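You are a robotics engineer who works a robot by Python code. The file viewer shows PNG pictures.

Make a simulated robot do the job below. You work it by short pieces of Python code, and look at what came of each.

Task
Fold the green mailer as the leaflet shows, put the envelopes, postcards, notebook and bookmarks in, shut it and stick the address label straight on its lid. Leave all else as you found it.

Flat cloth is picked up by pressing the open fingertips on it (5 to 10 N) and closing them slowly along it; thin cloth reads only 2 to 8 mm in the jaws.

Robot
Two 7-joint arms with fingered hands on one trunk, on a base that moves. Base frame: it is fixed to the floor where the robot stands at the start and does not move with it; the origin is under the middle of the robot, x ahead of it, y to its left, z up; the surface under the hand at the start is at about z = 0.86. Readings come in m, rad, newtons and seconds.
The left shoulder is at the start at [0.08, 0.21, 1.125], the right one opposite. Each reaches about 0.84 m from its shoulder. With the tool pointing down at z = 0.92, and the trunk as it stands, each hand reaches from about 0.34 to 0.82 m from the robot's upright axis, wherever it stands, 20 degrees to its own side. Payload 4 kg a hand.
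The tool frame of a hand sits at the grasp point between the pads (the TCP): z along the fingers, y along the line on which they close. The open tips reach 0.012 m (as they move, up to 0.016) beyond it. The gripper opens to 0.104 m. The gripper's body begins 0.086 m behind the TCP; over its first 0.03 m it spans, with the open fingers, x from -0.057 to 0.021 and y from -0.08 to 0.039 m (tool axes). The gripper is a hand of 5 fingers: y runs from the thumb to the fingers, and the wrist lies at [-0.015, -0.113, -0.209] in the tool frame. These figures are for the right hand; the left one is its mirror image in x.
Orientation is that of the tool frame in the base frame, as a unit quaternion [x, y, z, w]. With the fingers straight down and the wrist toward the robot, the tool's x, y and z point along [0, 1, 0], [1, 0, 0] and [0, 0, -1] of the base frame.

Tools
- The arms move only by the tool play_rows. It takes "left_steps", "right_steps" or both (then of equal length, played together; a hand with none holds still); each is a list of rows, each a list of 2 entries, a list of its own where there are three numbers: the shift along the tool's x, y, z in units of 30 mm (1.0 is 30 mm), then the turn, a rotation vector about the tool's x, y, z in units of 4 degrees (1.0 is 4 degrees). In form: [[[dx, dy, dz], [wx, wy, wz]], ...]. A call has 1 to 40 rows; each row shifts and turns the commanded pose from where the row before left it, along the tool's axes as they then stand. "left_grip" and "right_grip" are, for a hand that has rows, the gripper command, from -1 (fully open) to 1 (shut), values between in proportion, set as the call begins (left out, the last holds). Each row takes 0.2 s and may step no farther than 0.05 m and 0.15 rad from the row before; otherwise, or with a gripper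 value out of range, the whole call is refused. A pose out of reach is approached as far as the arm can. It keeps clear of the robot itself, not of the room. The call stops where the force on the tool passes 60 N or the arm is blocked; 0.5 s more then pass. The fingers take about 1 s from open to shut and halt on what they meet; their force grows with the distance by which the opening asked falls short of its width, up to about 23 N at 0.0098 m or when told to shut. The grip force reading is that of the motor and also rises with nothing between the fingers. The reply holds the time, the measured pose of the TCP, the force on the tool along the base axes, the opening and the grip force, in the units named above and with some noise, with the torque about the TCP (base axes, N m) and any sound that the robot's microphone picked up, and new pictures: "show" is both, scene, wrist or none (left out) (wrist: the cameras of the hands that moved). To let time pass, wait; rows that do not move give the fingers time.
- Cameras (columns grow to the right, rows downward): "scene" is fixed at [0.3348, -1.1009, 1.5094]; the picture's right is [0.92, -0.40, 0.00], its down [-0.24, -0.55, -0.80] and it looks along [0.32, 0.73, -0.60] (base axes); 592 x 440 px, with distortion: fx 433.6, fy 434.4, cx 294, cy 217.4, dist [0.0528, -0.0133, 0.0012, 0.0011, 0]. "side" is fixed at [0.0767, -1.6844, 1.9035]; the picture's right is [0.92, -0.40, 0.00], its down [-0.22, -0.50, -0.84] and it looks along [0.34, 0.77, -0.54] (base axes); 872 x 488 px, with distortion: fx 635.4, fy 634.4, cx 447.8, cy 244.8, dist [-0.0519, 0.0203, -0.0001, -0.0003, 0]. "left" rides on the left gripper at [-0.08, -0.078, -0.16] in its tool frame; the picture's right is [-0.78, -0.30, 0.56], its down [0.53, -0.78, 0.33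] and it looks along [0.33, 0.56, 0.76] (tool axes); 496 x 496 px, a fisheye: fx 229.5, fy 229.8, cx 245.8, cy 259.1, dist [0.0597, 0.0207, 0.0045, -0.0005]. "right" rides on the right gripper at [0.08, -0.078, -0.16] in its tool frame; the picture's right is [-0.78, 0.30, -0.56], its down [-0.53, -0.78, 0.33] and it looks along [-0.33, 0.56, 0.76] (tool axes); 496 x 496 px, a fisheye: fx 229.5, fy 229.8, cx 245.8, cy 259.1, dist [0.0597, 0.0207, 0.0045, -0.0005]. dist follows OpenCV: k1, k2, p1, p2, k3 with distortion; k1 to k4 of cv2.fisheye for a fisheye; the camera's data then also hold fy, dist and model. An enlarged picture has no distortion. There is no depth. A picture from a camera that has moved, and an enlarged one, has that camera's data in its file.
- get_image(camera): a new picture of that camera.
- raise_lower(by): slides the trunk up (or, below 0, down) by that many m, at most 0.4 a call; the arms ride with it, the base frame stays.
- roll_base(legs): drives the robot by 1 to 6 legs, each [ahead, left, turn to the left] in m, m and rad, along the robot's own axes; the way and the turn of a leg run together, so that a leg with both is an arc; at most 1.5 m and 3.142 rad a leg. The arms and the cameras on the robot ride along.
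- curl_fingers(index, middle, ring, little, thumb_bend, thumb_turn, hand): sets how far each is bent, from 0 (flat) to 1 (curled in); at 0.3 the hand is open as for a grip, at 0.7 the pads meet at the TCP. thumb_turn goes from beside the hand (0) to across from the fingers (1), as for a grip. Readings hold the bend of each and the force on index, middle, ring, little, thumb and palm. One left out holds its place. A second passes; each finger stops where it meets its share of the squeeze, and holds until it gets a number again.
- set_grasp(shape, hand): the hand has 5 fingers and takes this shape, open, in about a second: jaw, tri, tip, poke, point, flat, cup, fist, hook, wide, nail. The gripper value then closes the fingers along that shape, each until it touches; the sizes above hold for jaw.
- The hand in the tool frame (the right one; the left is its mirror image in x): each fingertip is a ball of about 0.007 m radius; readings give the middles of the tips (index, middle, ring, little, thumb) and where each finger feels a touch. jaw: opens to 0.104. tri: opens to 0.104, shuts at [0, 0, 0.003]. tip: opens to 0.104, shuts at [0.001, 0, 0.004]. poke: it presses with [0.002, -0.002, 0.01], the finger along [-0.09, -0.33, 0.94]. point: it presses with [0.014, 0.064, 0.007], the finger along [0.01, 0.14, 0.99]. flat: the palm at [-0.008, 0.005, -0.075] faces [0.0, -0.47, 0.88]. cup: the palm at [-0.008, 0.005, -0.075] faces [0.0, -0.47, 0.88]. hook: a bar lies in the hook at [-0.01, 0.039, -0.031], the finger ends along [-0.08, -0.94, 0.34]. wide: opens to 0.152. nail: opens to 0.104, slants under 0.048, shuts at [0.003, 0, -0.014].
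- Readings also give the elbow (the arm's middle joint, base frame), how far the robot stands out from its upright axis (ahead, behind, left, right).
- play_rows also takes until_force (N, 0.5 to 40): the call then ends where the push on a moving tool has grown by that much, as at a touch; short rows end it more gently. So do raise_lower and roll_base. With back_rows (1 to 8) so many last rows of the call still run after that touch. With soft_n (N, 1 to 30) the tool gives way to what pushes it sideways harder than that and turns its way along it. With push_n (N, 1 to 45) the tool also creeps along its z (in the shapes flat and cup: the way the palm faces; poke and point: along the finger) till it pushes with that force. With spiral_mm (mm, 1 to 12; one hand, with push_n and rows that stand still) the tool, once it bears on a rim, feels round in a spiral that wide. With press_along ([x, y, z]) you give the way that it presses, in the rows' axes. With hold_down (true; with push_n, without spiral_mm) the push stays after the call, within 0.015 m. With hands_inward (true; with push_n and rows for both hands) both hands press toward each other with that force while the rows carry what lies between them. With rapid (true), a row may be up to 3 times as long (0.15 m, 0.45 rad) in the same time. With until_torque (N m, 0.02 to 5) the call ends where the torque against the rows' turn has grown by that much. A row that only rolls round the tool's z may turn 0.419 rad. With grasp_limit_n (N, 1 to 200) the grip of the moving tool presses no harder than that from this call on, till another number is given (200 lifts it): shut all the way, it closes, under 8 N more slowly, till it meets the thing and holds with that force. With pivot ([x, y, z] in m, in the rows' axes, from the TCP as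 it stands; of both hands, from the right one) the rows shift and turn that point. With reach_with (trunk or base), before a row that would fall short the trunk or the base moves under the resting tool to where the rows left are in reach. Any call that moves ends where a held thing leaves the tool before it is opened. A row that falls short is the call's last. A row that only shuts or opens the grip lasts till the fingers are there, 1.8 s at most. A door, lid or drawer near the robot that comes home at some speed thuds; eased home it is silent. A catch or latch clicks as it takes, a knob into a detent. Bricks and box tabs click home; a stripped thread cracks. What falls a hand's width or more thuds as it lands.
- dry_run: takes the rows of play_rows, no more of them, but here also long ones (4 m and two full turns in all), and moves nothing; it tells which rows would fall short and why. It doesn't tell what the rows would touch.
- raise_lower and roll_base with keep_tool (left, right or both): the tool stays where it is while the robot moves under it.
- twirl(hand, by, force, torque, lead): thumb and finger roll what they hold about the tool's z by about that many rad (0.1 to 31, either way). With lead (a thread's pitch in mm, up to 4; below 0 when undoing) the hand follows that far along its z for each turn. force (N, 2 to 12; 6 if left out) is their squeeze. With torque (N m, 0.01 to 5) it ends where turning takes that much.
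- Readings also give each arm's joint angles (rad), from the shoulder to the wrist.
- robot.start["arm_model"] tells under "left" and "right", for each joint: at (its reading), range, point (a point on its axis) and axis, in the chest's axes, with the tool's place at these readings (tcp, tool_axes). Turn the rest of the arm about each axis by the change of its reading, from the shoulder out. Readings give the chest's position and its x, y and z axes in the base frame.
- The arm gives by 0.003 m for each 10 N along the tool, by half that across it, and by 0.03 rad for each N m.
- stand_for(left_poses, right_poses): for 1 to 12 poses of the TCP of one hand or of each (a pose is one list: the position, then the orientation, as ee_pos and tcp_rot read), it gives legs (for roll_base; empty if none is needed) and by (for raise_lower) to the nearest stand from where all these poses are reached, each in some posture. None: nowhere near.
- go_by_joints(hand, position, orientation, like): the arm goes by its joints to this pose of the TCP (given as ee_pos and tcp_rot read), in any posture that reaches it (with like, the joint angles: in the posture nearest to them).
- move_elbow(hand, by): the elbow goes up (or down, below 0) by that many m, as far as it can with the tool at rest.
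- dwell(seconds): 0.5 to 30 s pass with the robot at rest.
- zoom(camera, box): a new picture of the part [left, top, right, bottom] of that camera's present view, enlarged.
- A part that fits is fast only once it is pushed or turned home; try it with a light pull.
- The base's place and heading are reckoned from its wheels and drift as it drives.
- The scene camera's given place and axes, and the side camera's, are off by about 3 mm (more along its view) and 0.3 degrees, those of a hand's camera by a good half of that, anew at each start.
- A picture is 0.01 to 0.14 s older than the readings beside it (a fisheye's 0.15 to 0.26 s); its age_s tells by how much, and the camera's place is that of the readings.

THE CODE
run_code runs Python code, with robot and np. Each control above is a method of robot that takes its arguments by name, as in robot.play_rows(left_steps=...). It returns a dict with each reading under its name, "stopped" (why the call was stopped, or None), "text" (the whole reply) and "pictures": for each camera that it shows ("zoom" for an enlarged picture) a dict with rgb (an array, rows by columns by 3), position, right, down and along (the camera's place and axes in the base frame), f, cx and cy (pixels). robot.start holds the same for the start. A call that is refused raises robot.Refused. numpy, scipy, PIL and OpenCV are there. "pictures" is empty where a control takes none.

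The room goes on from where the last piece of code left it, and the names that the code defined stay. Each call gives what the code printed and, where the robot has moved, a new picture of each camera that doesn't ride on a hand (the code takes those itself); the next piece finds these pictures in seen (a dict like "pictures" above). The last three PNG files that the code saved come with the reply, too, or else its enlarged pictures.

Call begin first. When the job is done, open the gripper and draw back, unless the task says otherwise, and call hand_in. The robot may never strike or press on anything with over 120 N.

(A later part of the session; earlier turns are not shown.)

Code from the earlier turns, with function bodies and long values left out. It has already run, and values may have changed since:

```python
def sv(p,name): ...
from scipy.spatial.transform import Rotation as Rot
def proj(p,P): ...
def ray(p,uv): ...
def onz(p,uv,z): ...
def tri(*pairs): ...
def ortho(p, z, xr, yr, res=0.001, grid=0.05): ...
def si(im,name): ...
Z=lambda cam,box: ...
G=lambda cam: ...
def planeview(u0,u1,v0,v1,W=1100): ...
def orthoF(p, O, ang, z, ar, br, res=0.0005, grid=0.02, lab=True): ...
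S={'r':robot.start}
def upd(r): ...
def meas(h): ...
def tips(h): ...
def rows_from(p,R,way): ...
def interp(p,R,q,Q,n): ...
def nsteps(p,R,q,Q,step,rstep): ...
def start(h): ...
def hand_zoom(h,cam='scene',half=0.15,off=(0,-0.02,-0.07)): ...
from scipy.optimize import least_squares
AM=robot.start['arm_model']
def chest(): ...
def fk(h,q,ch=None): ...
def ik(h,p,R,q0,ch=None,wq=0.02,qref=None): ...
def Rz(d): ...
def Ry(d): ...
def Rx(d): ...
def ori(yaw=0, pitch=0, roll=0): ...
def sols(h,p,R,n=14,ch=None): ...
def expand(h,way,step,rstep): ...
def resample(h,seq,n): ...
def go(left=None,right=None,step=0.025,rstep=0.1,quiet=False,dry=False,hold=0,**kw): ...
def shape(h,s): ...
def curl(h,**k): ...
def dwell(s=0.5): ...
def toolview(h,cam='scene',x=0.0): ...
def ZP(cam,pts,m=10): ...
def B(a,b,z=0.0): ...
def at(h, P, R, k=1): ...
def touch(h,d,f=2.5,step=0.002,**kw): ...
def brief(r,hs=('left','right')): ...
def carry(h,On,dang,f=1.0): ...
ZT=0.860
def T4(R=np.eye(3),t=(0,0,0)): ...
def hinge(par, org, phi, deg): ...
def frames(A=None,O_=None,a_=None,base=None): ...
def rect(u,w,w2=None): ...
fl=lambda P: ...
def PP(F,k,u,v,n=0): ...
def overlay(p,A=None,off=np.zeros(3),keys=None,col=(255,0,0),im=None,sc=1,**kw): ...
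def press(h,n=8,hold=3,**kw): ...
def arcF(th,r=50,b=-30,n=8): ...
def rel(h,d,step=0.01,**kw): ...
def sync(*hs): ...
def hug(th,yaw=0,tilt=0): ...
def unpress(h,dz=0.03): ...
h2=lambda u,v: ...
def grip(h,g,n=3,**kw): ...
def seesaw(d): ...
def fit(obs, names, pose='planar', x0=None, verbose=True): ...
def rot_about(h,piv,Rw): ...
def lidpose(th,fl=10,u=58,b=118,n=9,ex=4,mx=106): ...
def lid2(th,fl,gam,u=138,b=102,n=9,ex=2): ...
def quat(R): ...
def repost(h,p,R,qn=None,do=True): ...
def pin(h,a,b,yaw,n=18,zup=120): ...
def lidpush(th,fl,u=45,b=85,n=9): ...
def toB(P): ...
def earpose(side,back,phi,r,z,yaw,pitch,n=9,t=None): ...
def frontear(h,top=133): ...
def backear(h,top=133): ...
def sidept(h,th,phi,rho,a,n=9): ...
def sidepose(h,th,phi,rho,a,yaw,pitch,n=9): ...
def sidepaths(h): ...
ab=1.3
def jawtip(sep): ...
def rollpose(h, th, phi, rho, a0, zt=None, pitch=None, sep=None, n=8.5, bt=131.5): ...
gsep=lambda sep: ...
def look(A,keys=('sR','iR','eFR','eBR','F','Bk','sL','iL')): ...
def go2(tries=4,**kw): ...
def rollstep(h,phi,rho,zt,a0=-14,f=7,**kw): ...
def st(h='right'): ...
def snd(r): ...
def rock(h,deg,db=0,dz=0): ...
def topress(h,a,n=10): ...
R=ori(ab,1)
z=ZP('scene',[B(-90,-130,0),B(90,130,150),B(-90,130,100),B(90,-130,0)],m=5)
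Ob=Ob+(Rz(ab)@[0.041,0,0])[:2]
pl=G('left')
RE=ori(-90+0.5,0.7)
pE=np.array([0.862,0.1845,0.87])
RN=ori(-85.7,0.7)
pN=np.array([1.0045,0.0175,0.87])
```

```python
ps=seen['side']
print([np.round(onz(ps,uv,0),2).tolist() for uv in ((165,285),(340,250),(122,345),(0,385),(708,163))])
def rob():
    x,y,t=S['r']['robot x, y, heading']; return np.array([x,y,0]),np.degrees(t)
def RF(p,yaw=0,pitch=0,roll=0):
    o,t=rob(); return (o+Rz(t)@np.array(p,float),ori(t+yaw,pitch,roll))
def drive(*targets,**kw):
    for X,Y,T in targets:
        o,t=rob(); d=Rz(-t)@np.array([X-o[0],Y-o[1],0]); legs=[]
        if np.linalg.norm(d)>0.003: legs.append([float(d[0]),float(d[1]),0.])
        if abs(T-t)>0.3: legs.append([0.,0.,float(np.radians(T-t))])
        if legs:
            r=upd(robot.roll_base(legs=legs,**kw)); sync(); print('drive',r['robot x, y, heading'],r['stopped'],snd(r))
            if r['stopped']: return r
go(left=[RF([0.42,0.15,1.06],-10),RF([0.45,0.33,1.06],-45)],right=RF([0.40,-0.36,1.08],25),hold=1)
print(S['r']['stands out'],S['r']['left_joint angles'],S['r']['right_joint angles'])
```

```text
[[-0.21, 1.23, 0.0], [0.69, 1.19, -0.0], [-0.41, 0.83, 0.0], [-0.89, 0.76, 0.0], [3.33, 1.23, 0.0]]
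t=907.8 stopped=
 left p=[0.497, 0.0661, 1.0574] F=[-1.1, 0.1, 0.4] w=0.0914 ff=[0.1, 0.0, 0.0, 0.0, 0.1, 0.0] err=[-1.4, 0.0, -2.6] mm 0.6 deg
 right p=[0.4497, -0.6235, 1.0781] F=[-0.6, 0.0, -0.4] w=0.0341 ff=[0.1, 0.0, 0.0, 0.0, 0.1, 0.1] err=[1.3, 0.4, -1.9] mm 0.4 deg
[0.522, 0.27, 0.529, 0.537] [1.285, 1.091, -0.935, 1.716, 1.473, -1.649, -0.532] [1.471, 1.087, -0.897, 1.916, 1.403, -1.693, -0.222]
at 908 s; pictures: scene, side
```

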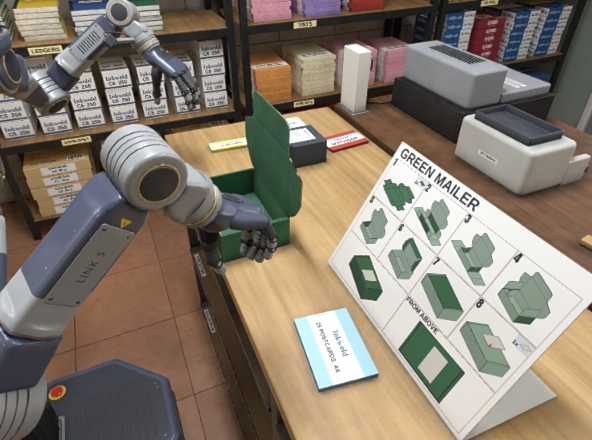

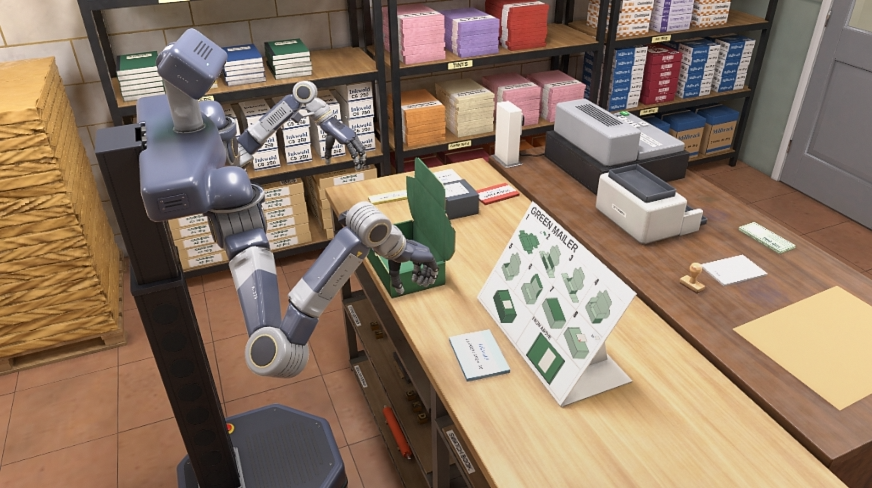

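```python
drive((0.048,0.17,-45),(0.14,0.17,-45))
go(left=(np.array([0.855,0.1845,0.99]),RE),dry=True)
go(left=(np.array([0.83,0.1845,1.0]),RE),hold=2)
print(S['r']['left_joint angles'])
pl=G('left'); si(ortho(pl,0.8725,(0.55,1.12),(-0.1,0.32),res=0.0006),'o.png'); sv(pl,'l.png')
```

```text
drive [0.05, 0.1658, -0.788] None []
drive [0.1383, 0.172, -0.792] None []
every row is in reach
left fingertips at the last pose, as now bent (base frame): [[0.849, 0.133, 0.987], [0.866, 0.132, 0.987], [0.882, 0.132, 0.991], [0.897, 0.135, 1.007], [0.854, 0.239, 0.986]]
t=916.3 stopped=
 left p=[0.8291, 0.1859, 1.0005] F=[-0.13, 0.24, 0.05] w=0.0914 ff=[0.0, 0.1, 0.1, 0.0, 0.0, 0.0] err=[-0.9, 1.4, 0.5] mm 0.4 deg
[1.272, 1.161, -0.881, 1.056, 1.464, -1.639, -1.14]
at 916 s; pictures: scene, side, o.png, l.png
```

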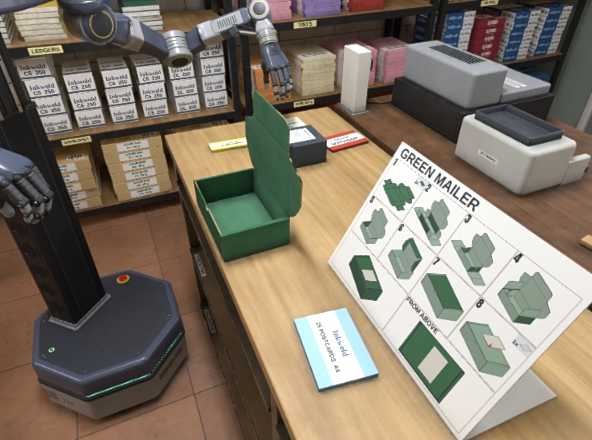

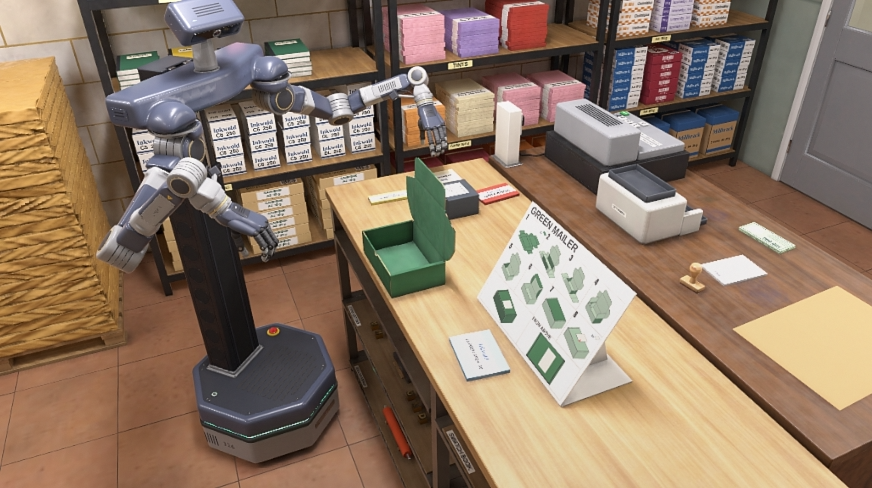

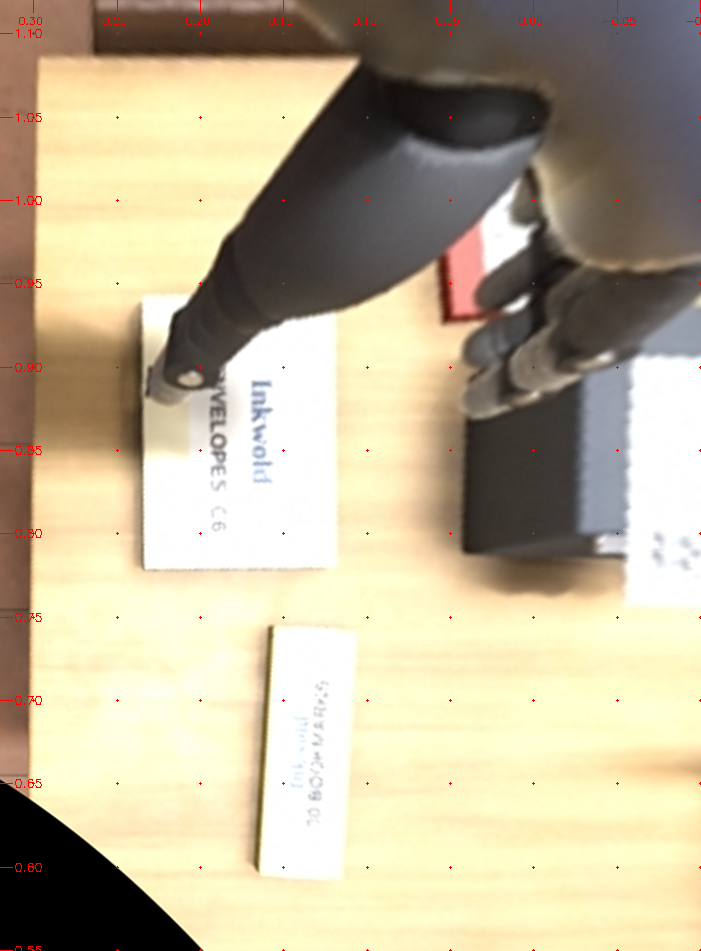

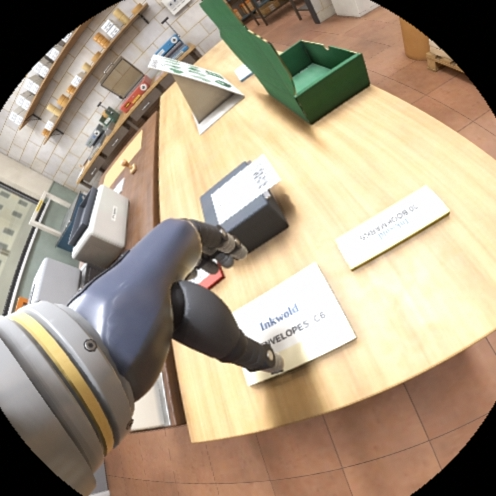

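```python
gw=lambda w: float(np.clip(1-2*w/152,-1,1))
pE=np.array([0.860,0.177,0.90]); RE=ori(-89.5,0.7)
r=go(left=(pE,RE),left_grip=gw(130),step=0.015,hold=3)
pl=G('left'); T=tips('left'); print(np.round(T,4))
si(ortho(pl,0.8725,(0.74,0.98),(0.08,0.28),res=0.0003,grid=0.02),'o.png')
z=ZP('left',[[0.78,0.12,0.872],[0.78,0.24,0.872],[0.88,0.24,0.9],[0.88,0.11,0.9]],m=8); sv(z,'z.png')
```

```text
t=919.2 stopped=
 left p=[0.8586, 0.177, 0.901] F=[0.18, -0.09, -0.05] w=0.1297 ff=[0.1, 0.1, 0.0, 0.0, 0.0, 0.0] err=[-1.4, 0.0, 1.0] mm 0.3 deg
[[0.853  0.1054 0.9072]
 [0.8696 0.1048 0.9067]
 [0.8854 0.104  0.91  ]
 [0.9024 0.1087 0.9301]
 [0.8587 0.2484 0.9057]]
at 919 s; pictures: scene, side, o.png, z.png
```

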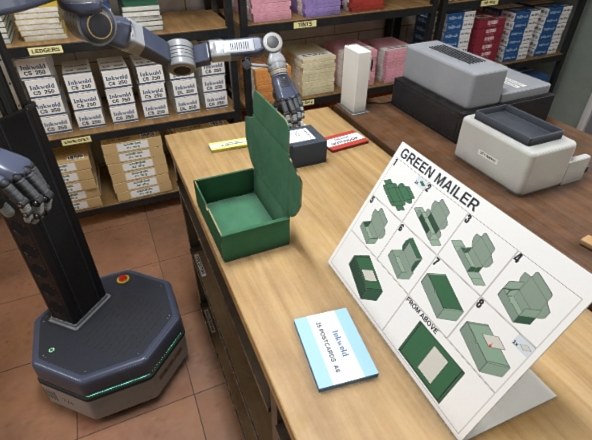

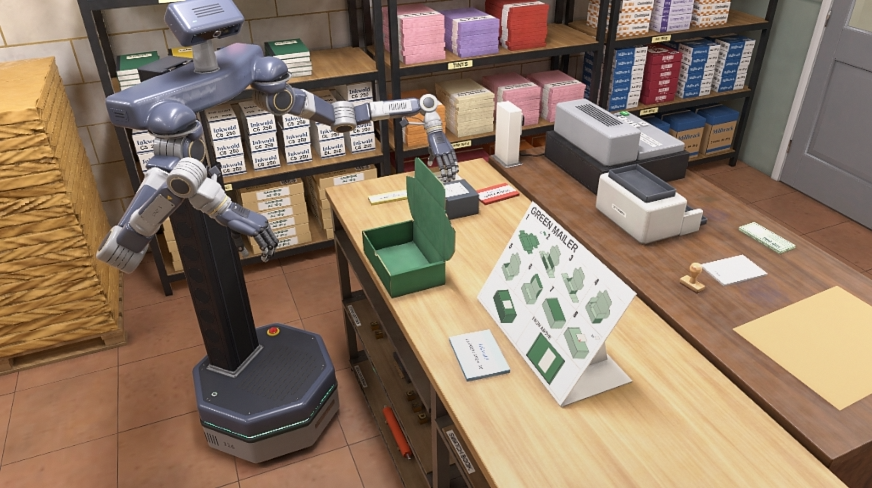

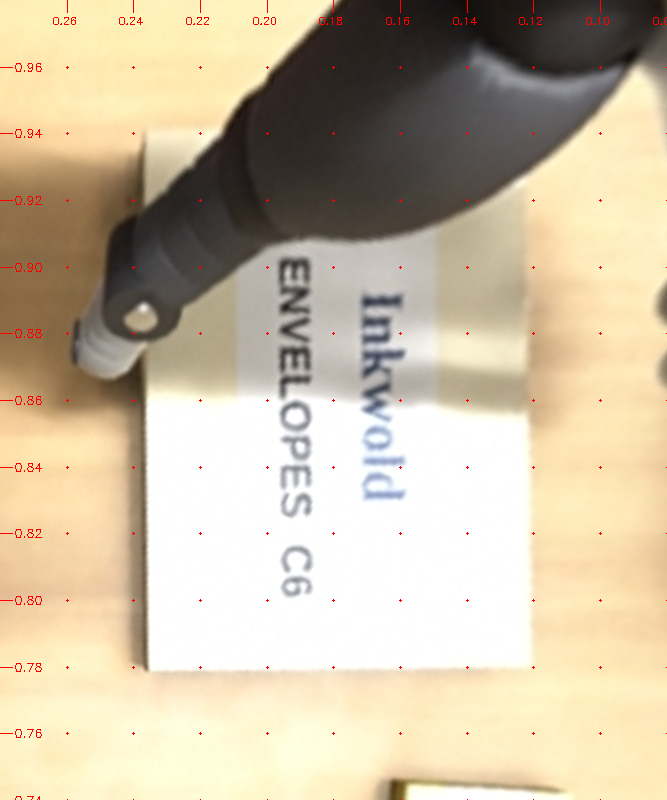

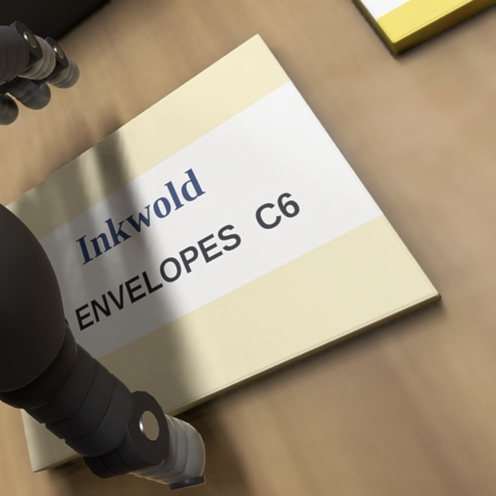

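```python
r=go(left=(np.array([0.8605,0.1785,0.885]),RE),left_grip=gw(124),step=0.005,hold=3,quiet=True)
r=go(left=(np.array([0.8605,0.1785,0.86]),RE),step=0.0015,until_force=2); print(np.round(tips('left'),4))
sync('left'); p,R=meas('left')
r=go(left=(np.array([0.8605,0.1785,p[2]+0.002]),RE),step=0.002,hold=2,quiet=True)
r=grip('left',gw(90),n=6,grasp_limit_n=12); print(np.round(tips('left'),4))
z=ZP('left',[[0.78,0.12,0.872],[0.78,0.24,0.872],[0.88,0.25,0.9],[0.88,0.10,0.9]],m=8); sv(z,'z.png')
```

```text
t=924.5 stopped=stopped in row 17 (left hand): the force on the tool changed by as much as 
 left p=[0.8598, 0.1783, 0.8647] F=[0.4, 0.5, -0.1] w=0.1236 ff=[0.1, 0.2, 0.0, 0.1, 0.1, 0.0]
 stopped in row 17 (left hand): the force on the tool changed by as much as was asked; the commanded pose now lies on the row's line, as far along as the tool got
[[0.8543 0.1096 0.8678]
 [0.8718 0.1097 0.8677]
 [0.8873 0.1083 0.8713]
 [0.9031 0.1128 0.8918]
 [0.8599 0.2474 0.868 ]]
t=927.6 stopped=
 left p=[0.8604, 0.1784, 0.8674] F=[-0.16, 0.67, 2.5] w=0.1100 ff=[7.7, 3.2, 2.2, 0.1, 13.3, 0.0] err=[-0.1, -0.1, 0.7] mm 0.2 deg touch=[[-0.0053, 0.0567, -0.004], [0.0096, 0.059, 0.0027], [0.0273, 0.0568, -0.0031], None, [0.0, -0.0557, -0.0051]]
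[[0.855  0.1158 0.8671]
 [0.872  0.117  0.867 ]
 [0.889  0.1163 0.8699]
 [0.9046 0.1251 0.8856]
 [0.86   0.2406 0.8662]]
at 928 s; pictures: scene, side, z.png
```

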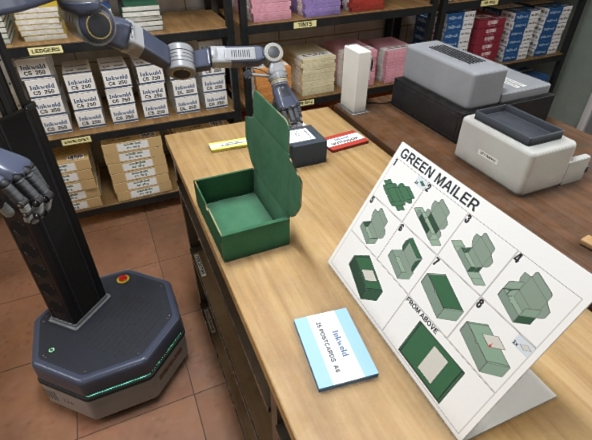

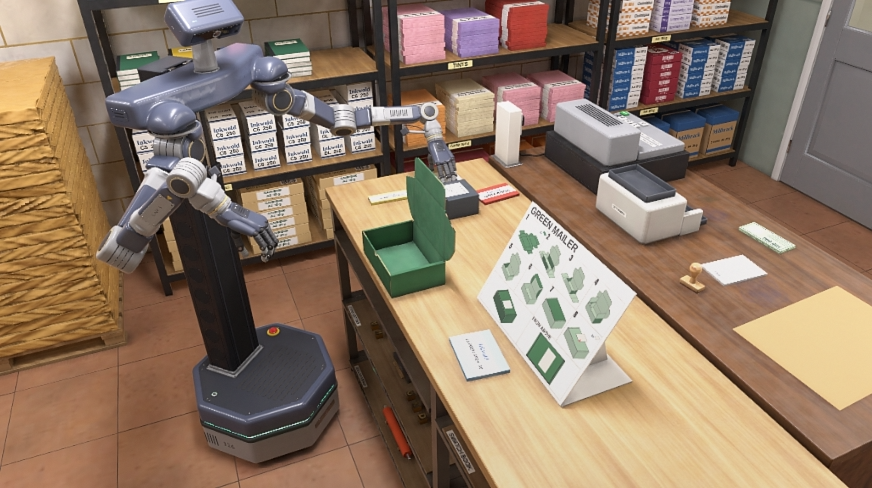

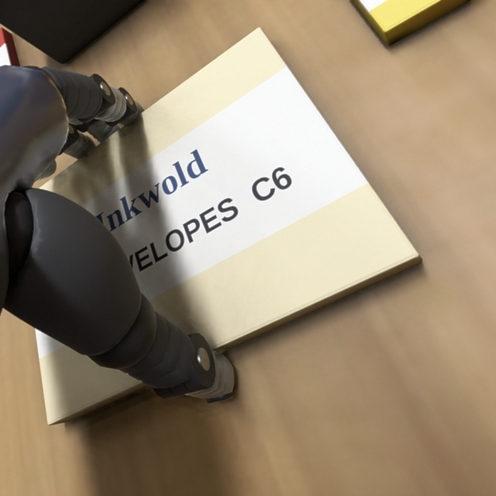

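```python
p,R=start('left'); r=go(left=(p+[0,0,0.02],R),step=0.003,hold=4)
z=ZP('left',[[0.78,0.12,0.892],[0.78,0.24,0.892],[0.88,0.25,0.92],[0.88,0.10,0.92]],m=8); sv(z,'z.png')
print(r['left_fingertips'])
```

```text
t=929.9 stopped=
 left p=[0.8614, 0.1792, 0.887] F=[0.27, -0.07, -0.47] w=0.1099 ff=[7.1, 2.2, 2.3, 0.0, 11.4, 0.1] err=[0.9, 0.7, 0.3] mm 0.3 deg touch=[[-0.0056, 0.057, -0.0027], [0.0106, 0.0566, 0.0006], [0.027, 0.0572, -0.0027], None, [0.0, -0.056, -0.0062]]
[[-0.0052, 0.0625, 0.0009], [0.0113, 0.0623, 0.0021], [0.0272, 0.0625, -0.0017], [0.0436, 0.0541, -0.0174], [0.0003, -0.0622, 0.0003]]
at 930 s; pictures: scene, side, z.png
```

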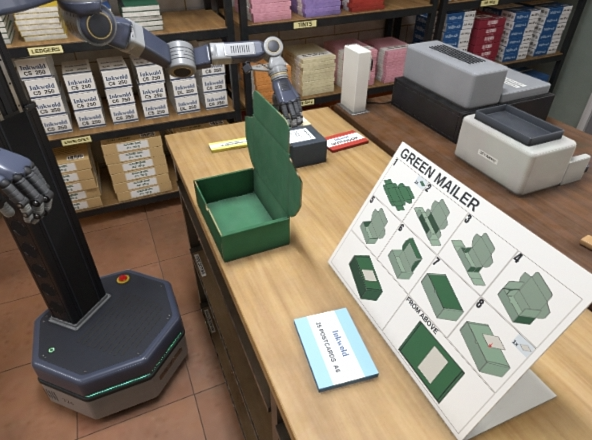

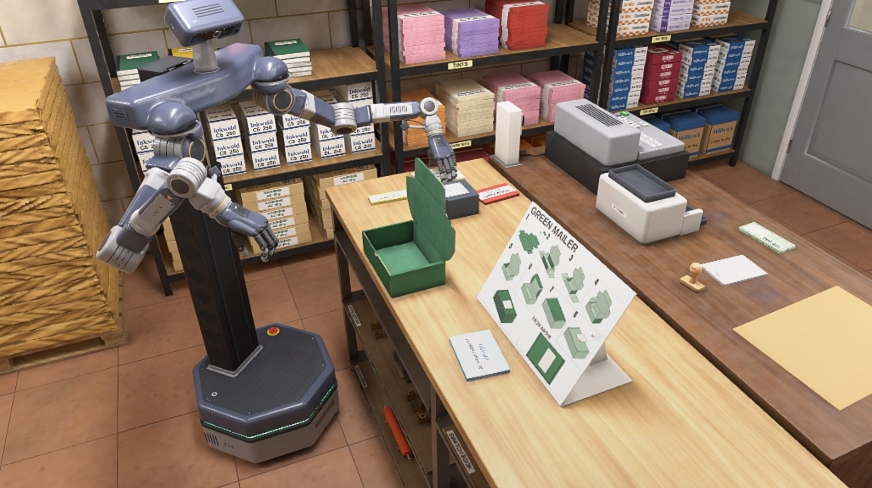

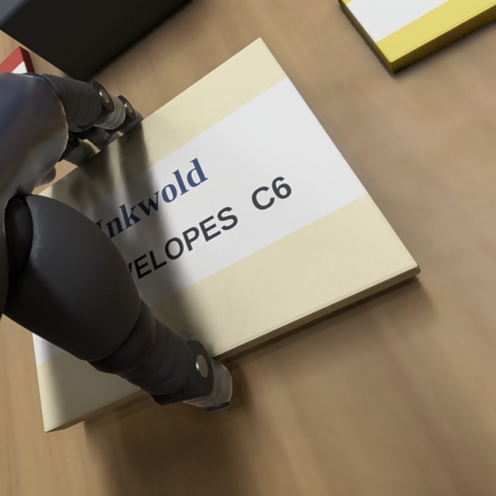

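```python
p,R=start('left')
r=go(left=[(np.array([0.85,0.18,0.96]),R),(np.array([0.72,0.17,0.97]),ori(-70,0.7)),(np.array([0.60,0.08,0.98]),ori(-40,0.7))],step=0.012,rstep=0.06,hold=1)
if not r['stopped']:
    drive((0.09,0.05,-20),(0.05,-0.10,0),(0.05,-0.23,0),keep_tool='left')
brief(S['r'],['left']); print(S['r']['left_joint angles'])
pl=G('left'); si(overlay(pl,None,sc=2,keys=['F','Bk','sL','sR','L','base']),'l.png')
```

```text
t=937.3 stopped=
 left p=[0.6008, 0.0795, 0.9797] F=[-0.1, 1.3, 0.0] w=0.1090 ff=[5.8, 1.9, 3.9, 0.0, 11.5, 0.0] err=[0.8, -0.5, -0.3] mm 0.7 deg touch=[[-0.0058, 0.0562, -0.0033], [0.0109, 0.0565, 0.0013], [0.0268, 0.0564, -0.0014], None, [0.0005, -0.0562, -0.0054]]
drive [0.0931, 0.0521, -0.351] None []
drive [0.0533, -0.0993, 0.002] None []
drive [0.0406, -0.2322, -0.0] None []
t=954.1 stopped=
 left p=[0.6033, 0.08, 0.9803] F=[1.1, 0.1, 0.0] w=0.1086 ff=[5.5, 2.1, 3.8, 0.1, 11.4, 0.0] touch=[[-0.0056, 0.0558, -0.0018], [0.0112, 0.056, 0.0022], [0.0266, 0.056, -0.0006], None, [-0.0003, -0.0567, -0.0043]]
[0.986, 1.004, -0.944, 1.377, 1.215, -1.417, -0.597]
at 954 s; pictures: scene, side, l.png
```

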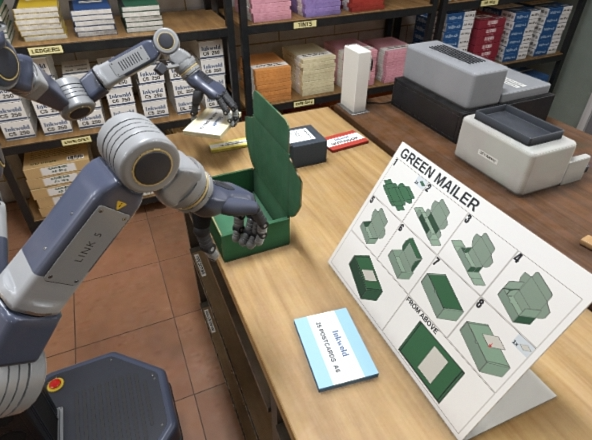

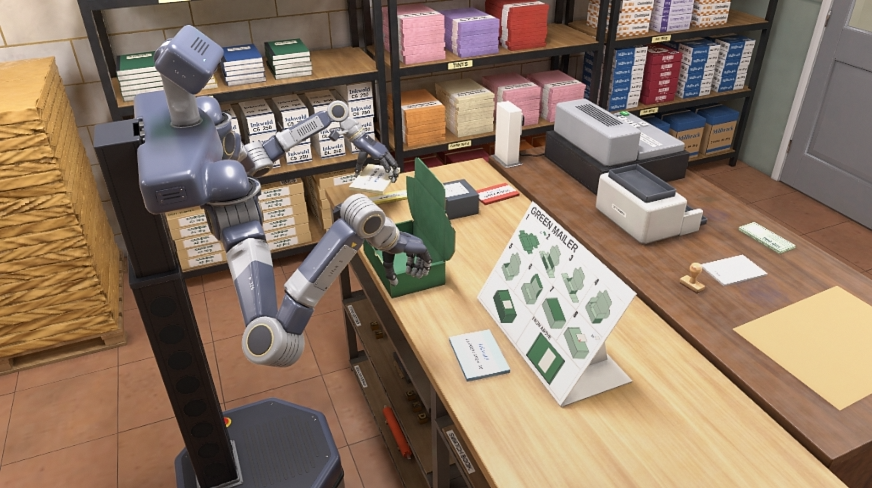

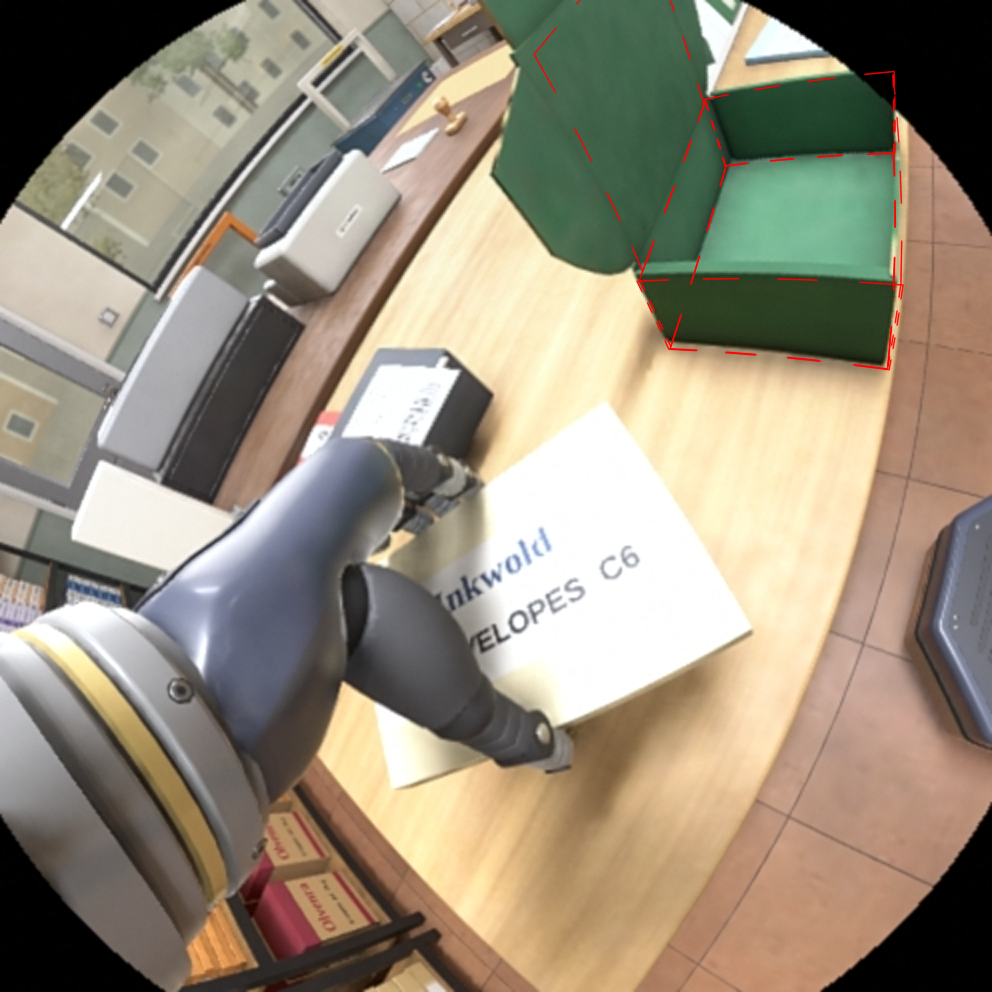

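```python
def packfit(pic,uvs,L,W,h,pts=None):
    p,R=meas(h)
    def f(x):
        Q=Rot.from_rotvec(x[3:]).as_matrix(); e=[]
        for (sx,sy),uv in uvs:
            e+=list(proj(pic,p+R@(x[:3]+Q@np.array([sx*L/2,sy*W/2,0])))-np.array(uv))
        return np.r_[e,x[1]*300,x[5]*20]
    s=least_squares(f,np.zeros(6)); print('pack top centre (tool, mm)',np.round(s.x[:3]*1000,1),'rot deg',np.round(np.degrees(s.x[3:]),1),np.round(s.fun,1)); return s.x
packfit(pl,[((-1,1),h2(607,403)),((-1,-1),h2(752,629)),((1,-1),h2(393,787))],0.162,0.114,'left')
z=Z('left',[180,190,390,400]); sv(z,'z.png')
p,R=meas('left'); z2=ZP('scene',[p+[-0.1,0,0.06],p+[0.1,0,-0.06]],m=10); sv(z2,'z2.png')
```

```text
pack top centre (tool, mm) [-3.2  1.7 -0.9] rot deg [-0.4  3.4 -0. ] [ 0.2 -0.1 -0.2  0.   0.   0.2  0.5 -0. ]
at 954 s; pictures: z.png, z2.png
```

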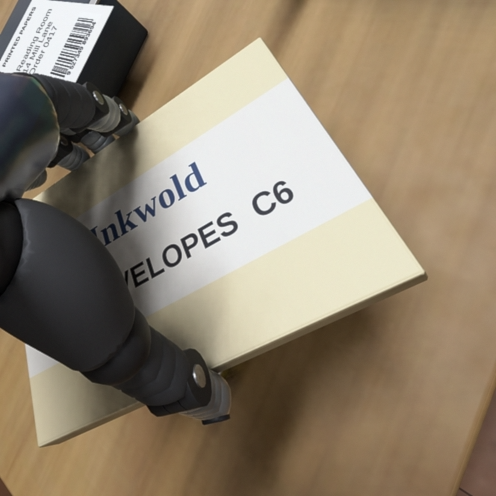

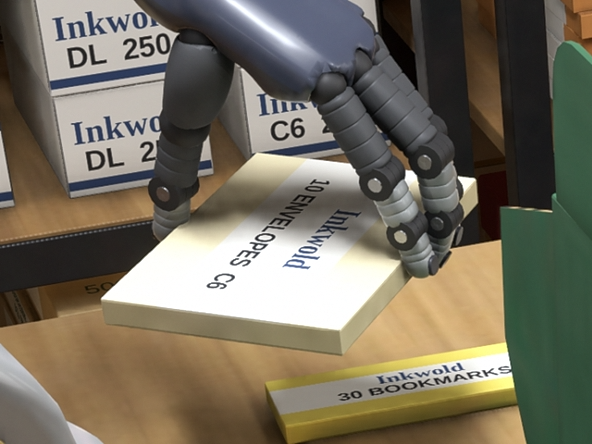

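```python
sync('left'); R=ori(ab,0.7)
r=go(left=[(B(-15,230,118),ori(-10,0.7)),(B(-15,110,115),R),(B(-10,0,110),R)],step=0.012,rstep=0.06,hold=2)
pl=G('left'); si(overlay(pl,None,sc=2,keys=['F','Bk','sL','sR','base','iR']),'l.png')
pr=G('right'); si(overlay(pr,None,sc=2,keys=['F','Bk','sL','sR','base','iR']),'r.png')
```

```text
t=961.1 stopped=
 left p=[0.5507, -0.265, 0.9707] F=[0.04, -0.57, -0.6] w=0.1086 ff=[5.2, 2.3, 3.7, 0.0, 11.2, 0.0] err=[-0.3, 0.3, 0.7] mm 0.3 deg touch=[[-0.0062, 0.057, -0.002], [0.0107, 0.0559, 0.0015], [0.0282, 0.056, -0.0026], None, [-0.0001, -0.056, -0.0044]]
at 961 s; pictures: scene, side, l.png, r.png
```

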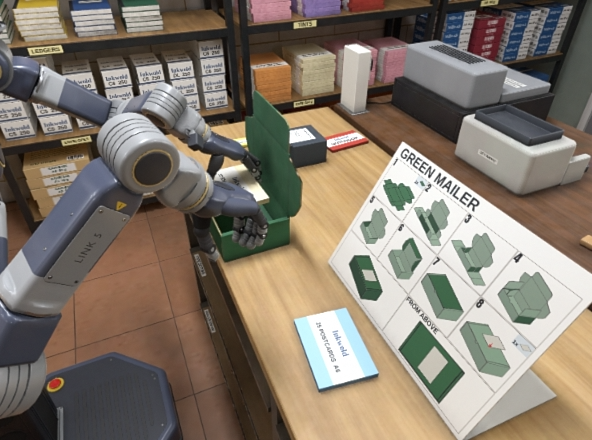

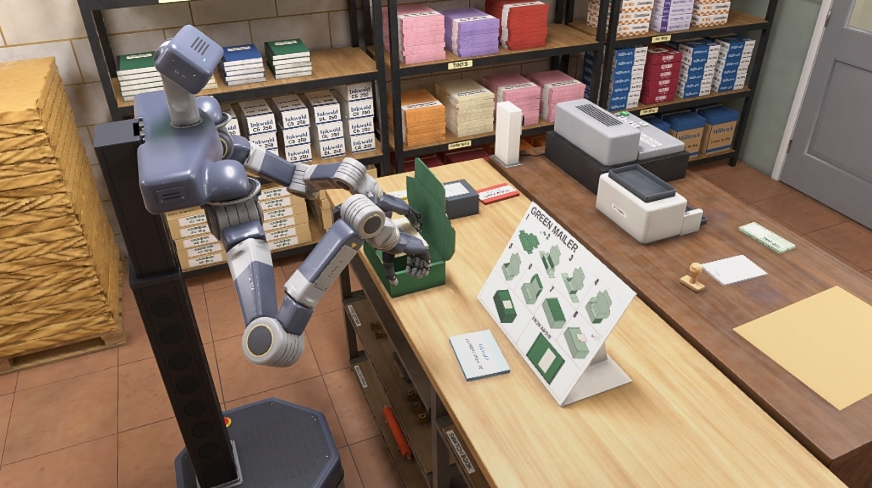

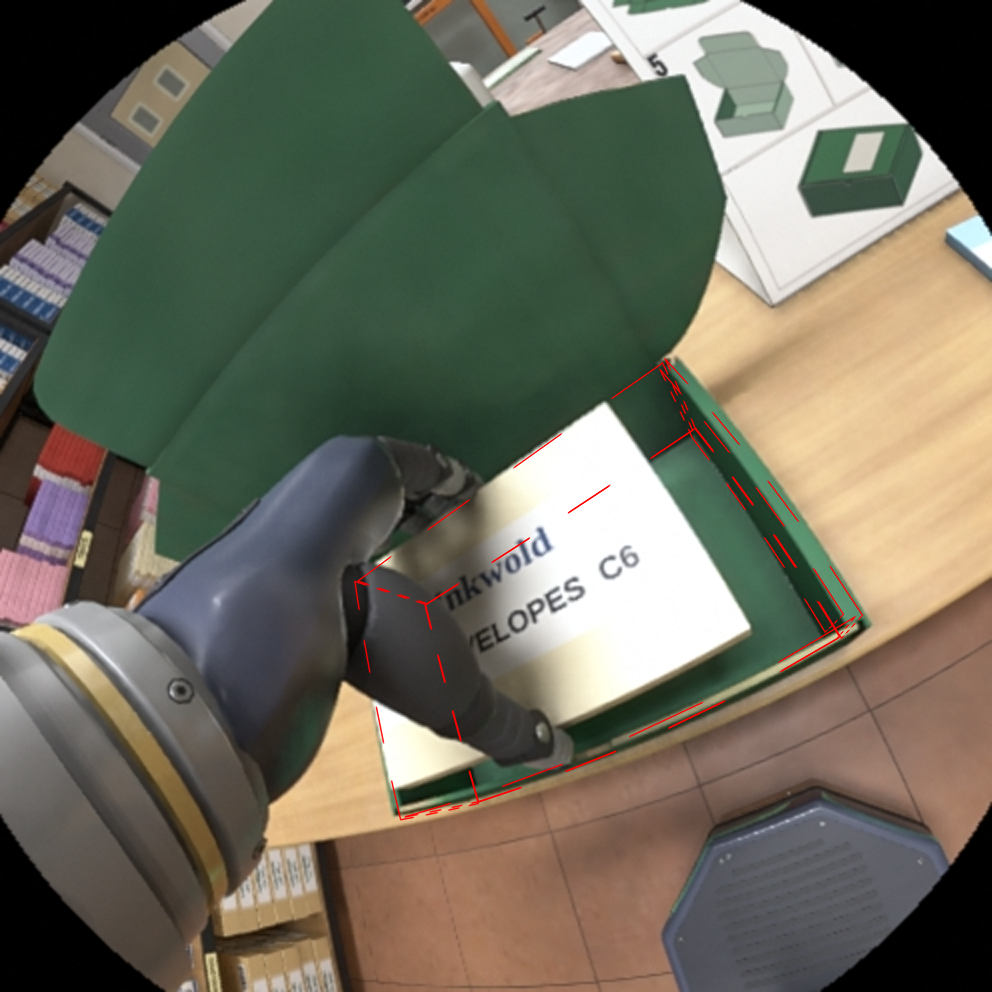

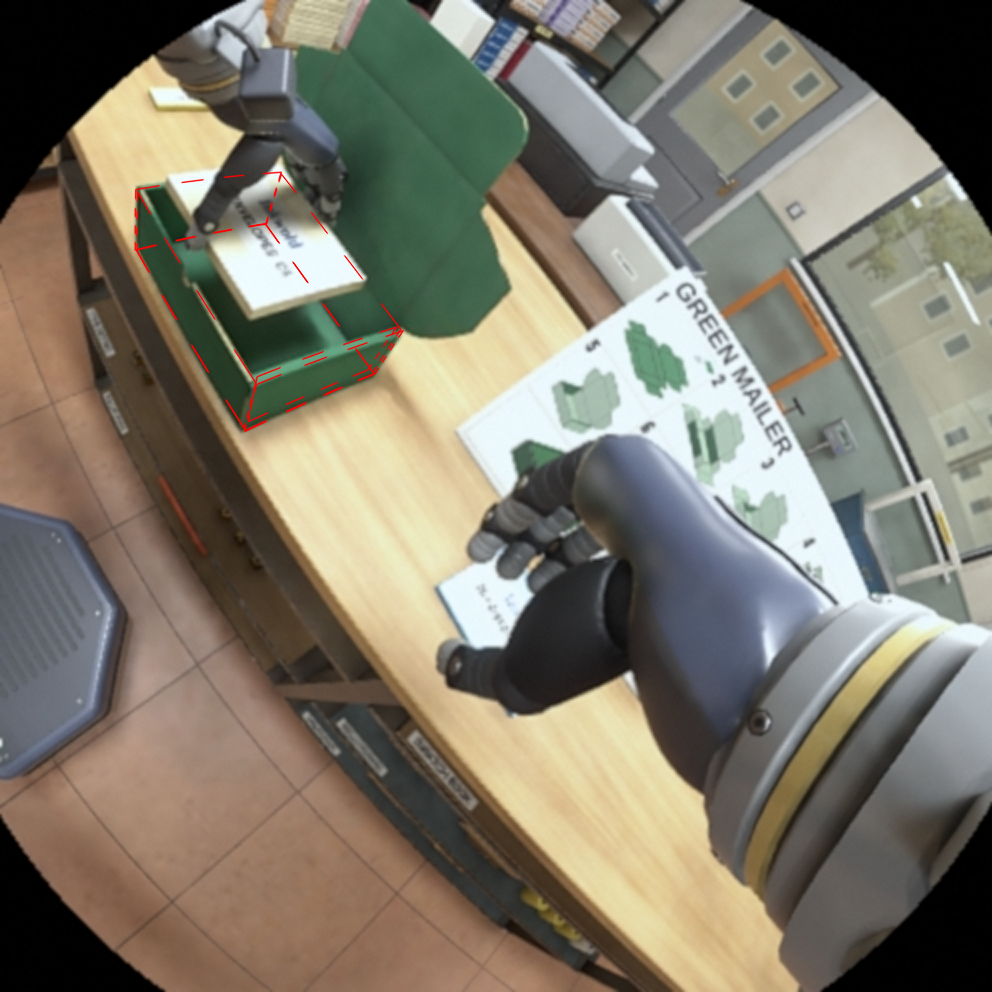

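```python
def rimfit(obs,set_=True,zr=76.5):
    global Ob,ab
    C={'FR':(-79,-122.5,zr),'BR':(79,-122.5,zr),'FL':(-79,122.5,zr),'BL':(79,122.5,zr),'fr':(-79,-122.5,0),'fl':(-79,122.5,0),'br':(79,-122.5,0),'bl':(79,122.5,0)}
    def f(x):
        e=[]
        for pic,sc,D in obs:
            for k,uv in D.items():
                c=np.array(C[k] if isinstance(k,str) else k,float)/1000; P=Rz(x[2])@c+[x[0]/1000,x[1]/1000,ZT]
                e+=list((proj(pic,P)+0.5)*sc-0.5-uv)
        return np.array(e)
    s=least_squares(f,[Ob[0]*1000,Ob[1]*1000,ab]); print('rim',np.round(s.x,1),'was',np.round(Ob*1000,1),round(ab,1),np.round(s.fun,1))
    if set_: Ob=s.x[:2]/1000; ab=float(s.x[2])
    return s.x
rimfit([(pl,2,{'FR':(871,624),'BR':(676,357),'FL':(396,814)}),(pr,2,{'FR':(254,380),'BR':(401,327),'FL':(137,188)})])
R=ori(ab,0.7)
r=go(left=(B(0,0,100),R),step=0.004,hold=1,quiet=True)
r=go(left=(B(0,0,30),R),step=0.003,until_force=3,hold=1)
pl=G('left'); si(overlay(pl,None,sc=2,keys=['F','Bk','sL','sR','base','iR']),'l.png')
```

```text
rim [ 5.601e+02 -2.663e+02 -2.000e-01] was [ 561.  -265.1] 1.3 [-2.  -0.8 -1.8 -1.  -1.6  2.3 -2.3  4.5  1.9  6.4  0.2 -2.3]
t=967.6 stopped=
 left p=[0.5611, -0.2666, 0.8902] F=[0.0, 0.2, -0.9] w=0.1089 ff=[4.7, 2.1, 4.2, 0.1, 10.9, 0.0] err=[1.0, -0.3, 0.2] mm 0.3 deg touch=[[-0.0061, 0.0568, -0.0023], [0.0112, 0.056, 0.0027], [0.0277, 0.0562, -0.0011], None, [-0.0005, -0.0554, -0.0046]]
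at 968 s; pictures: scene, side, l.png
```

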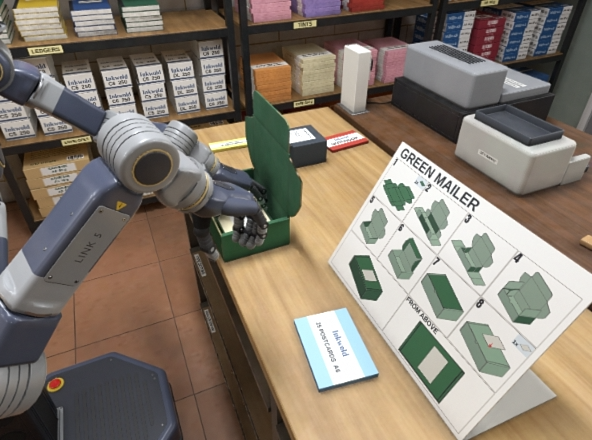

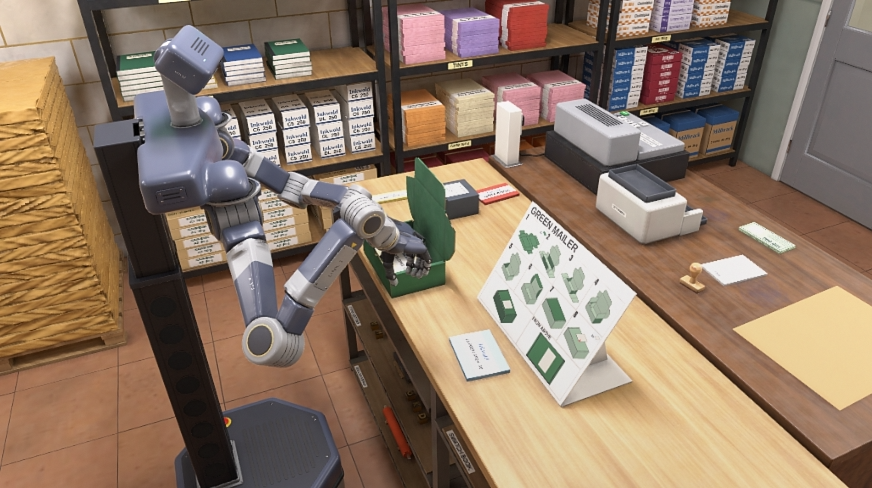

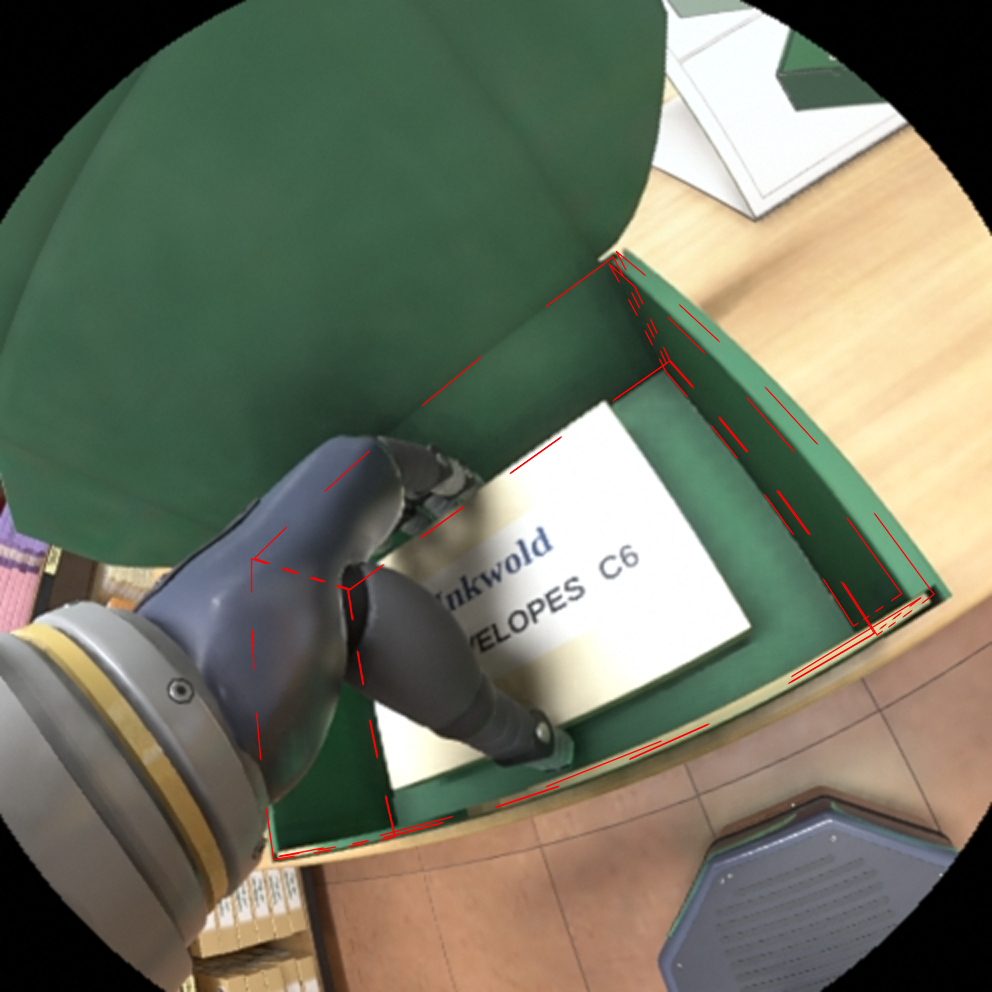

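```python
r=go(left=(B(0,0,12),R),step=0.002,until_force=2.5,hold=1); print(toB(meas('left')[0]))
r=grip('left',gw(117),n=4)
sync('left'); p,_=meas('left'); q=toB(p)
r=go(left=(B(0,0,30),R),step=0.002,until_force=3,hold=1)
r=grip('left',gw(90),n=3,grasp_limit_n=200)
r=go(left=[(B(-3,0,110),R),(B(-25,40,150),R)],step=0.008,until_force=3,hold=2)
pl=G('left'); si(overlay(pl,None,sc=2,keys=['F','Bk','sL','sR','base','iR']),'l.png')
```

```text
t=970.1 stopped=
 left p=[0.5604, -0.2665, 0.8725] F=[-0.1, -0.6, 0.2] w=0.1094 ff=[5.1, 2.0, 4.3, 0.0, 11.2, 0.0] err=[0.3, -0.2, 0.5] mm 0.3 deg touch=[[-0.0058, 0.0567, -0.0017], [0.0101, 0.0563, 0.0028], [0.0271, 0.056, -0.0002], None, [-0.0001, -0.0557, -0.004]]
[ 0.3 -0.2 12.5]
t=971.5 stopped=
 left p=[0.5604, -0.2667, 0.8723] F=[-0.25, 0.06, -0.15] w=0.1154 ff=[0.1, 0.6, 0.1, 0.1, 0.0, 0.1] err=[0.3, -0.4, 0.3] mm 0.3 deg touch=[None, [0.0113, 0.079, -0.0157], None, None, None]
t=974.0 stopped=
 left p=[0.5598, -0.2671, 0.8902] F=[0.0, -0.2, 0.0] w=0.1159 ff=[0.0, 0.0, 0.1, 0.0, 0.5, 0.0] err=[-0.3, -0.8, 0.2] mm 0.1 deg touch=[None, None, None, None, [-0.004, -0.0743, -0.0045]]
t=975.4 stopped=
 left p=[0.5601, -0.2667, 0.8905] F=[0.11, 0.05, 0.05] w=0.0908 ff=[0.0, 0.0, 0.0, 0.0, 0.0, 0.0] err=[0.0, -0.4, 0.5] mm 0.1 deg
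t=981.6 stopped=
 left p=[0.5344, -0.227, 1.01] F=[-0.09, 0.25, 0.22] w=0.0908 ff=[0.0, 0.0, 0.1, 0.0, 0.0, 0.0] err=[-0.8, -0.8, 0.0] mm 0.1 deg
at 982 s; pictures: scene, side, l.png
```

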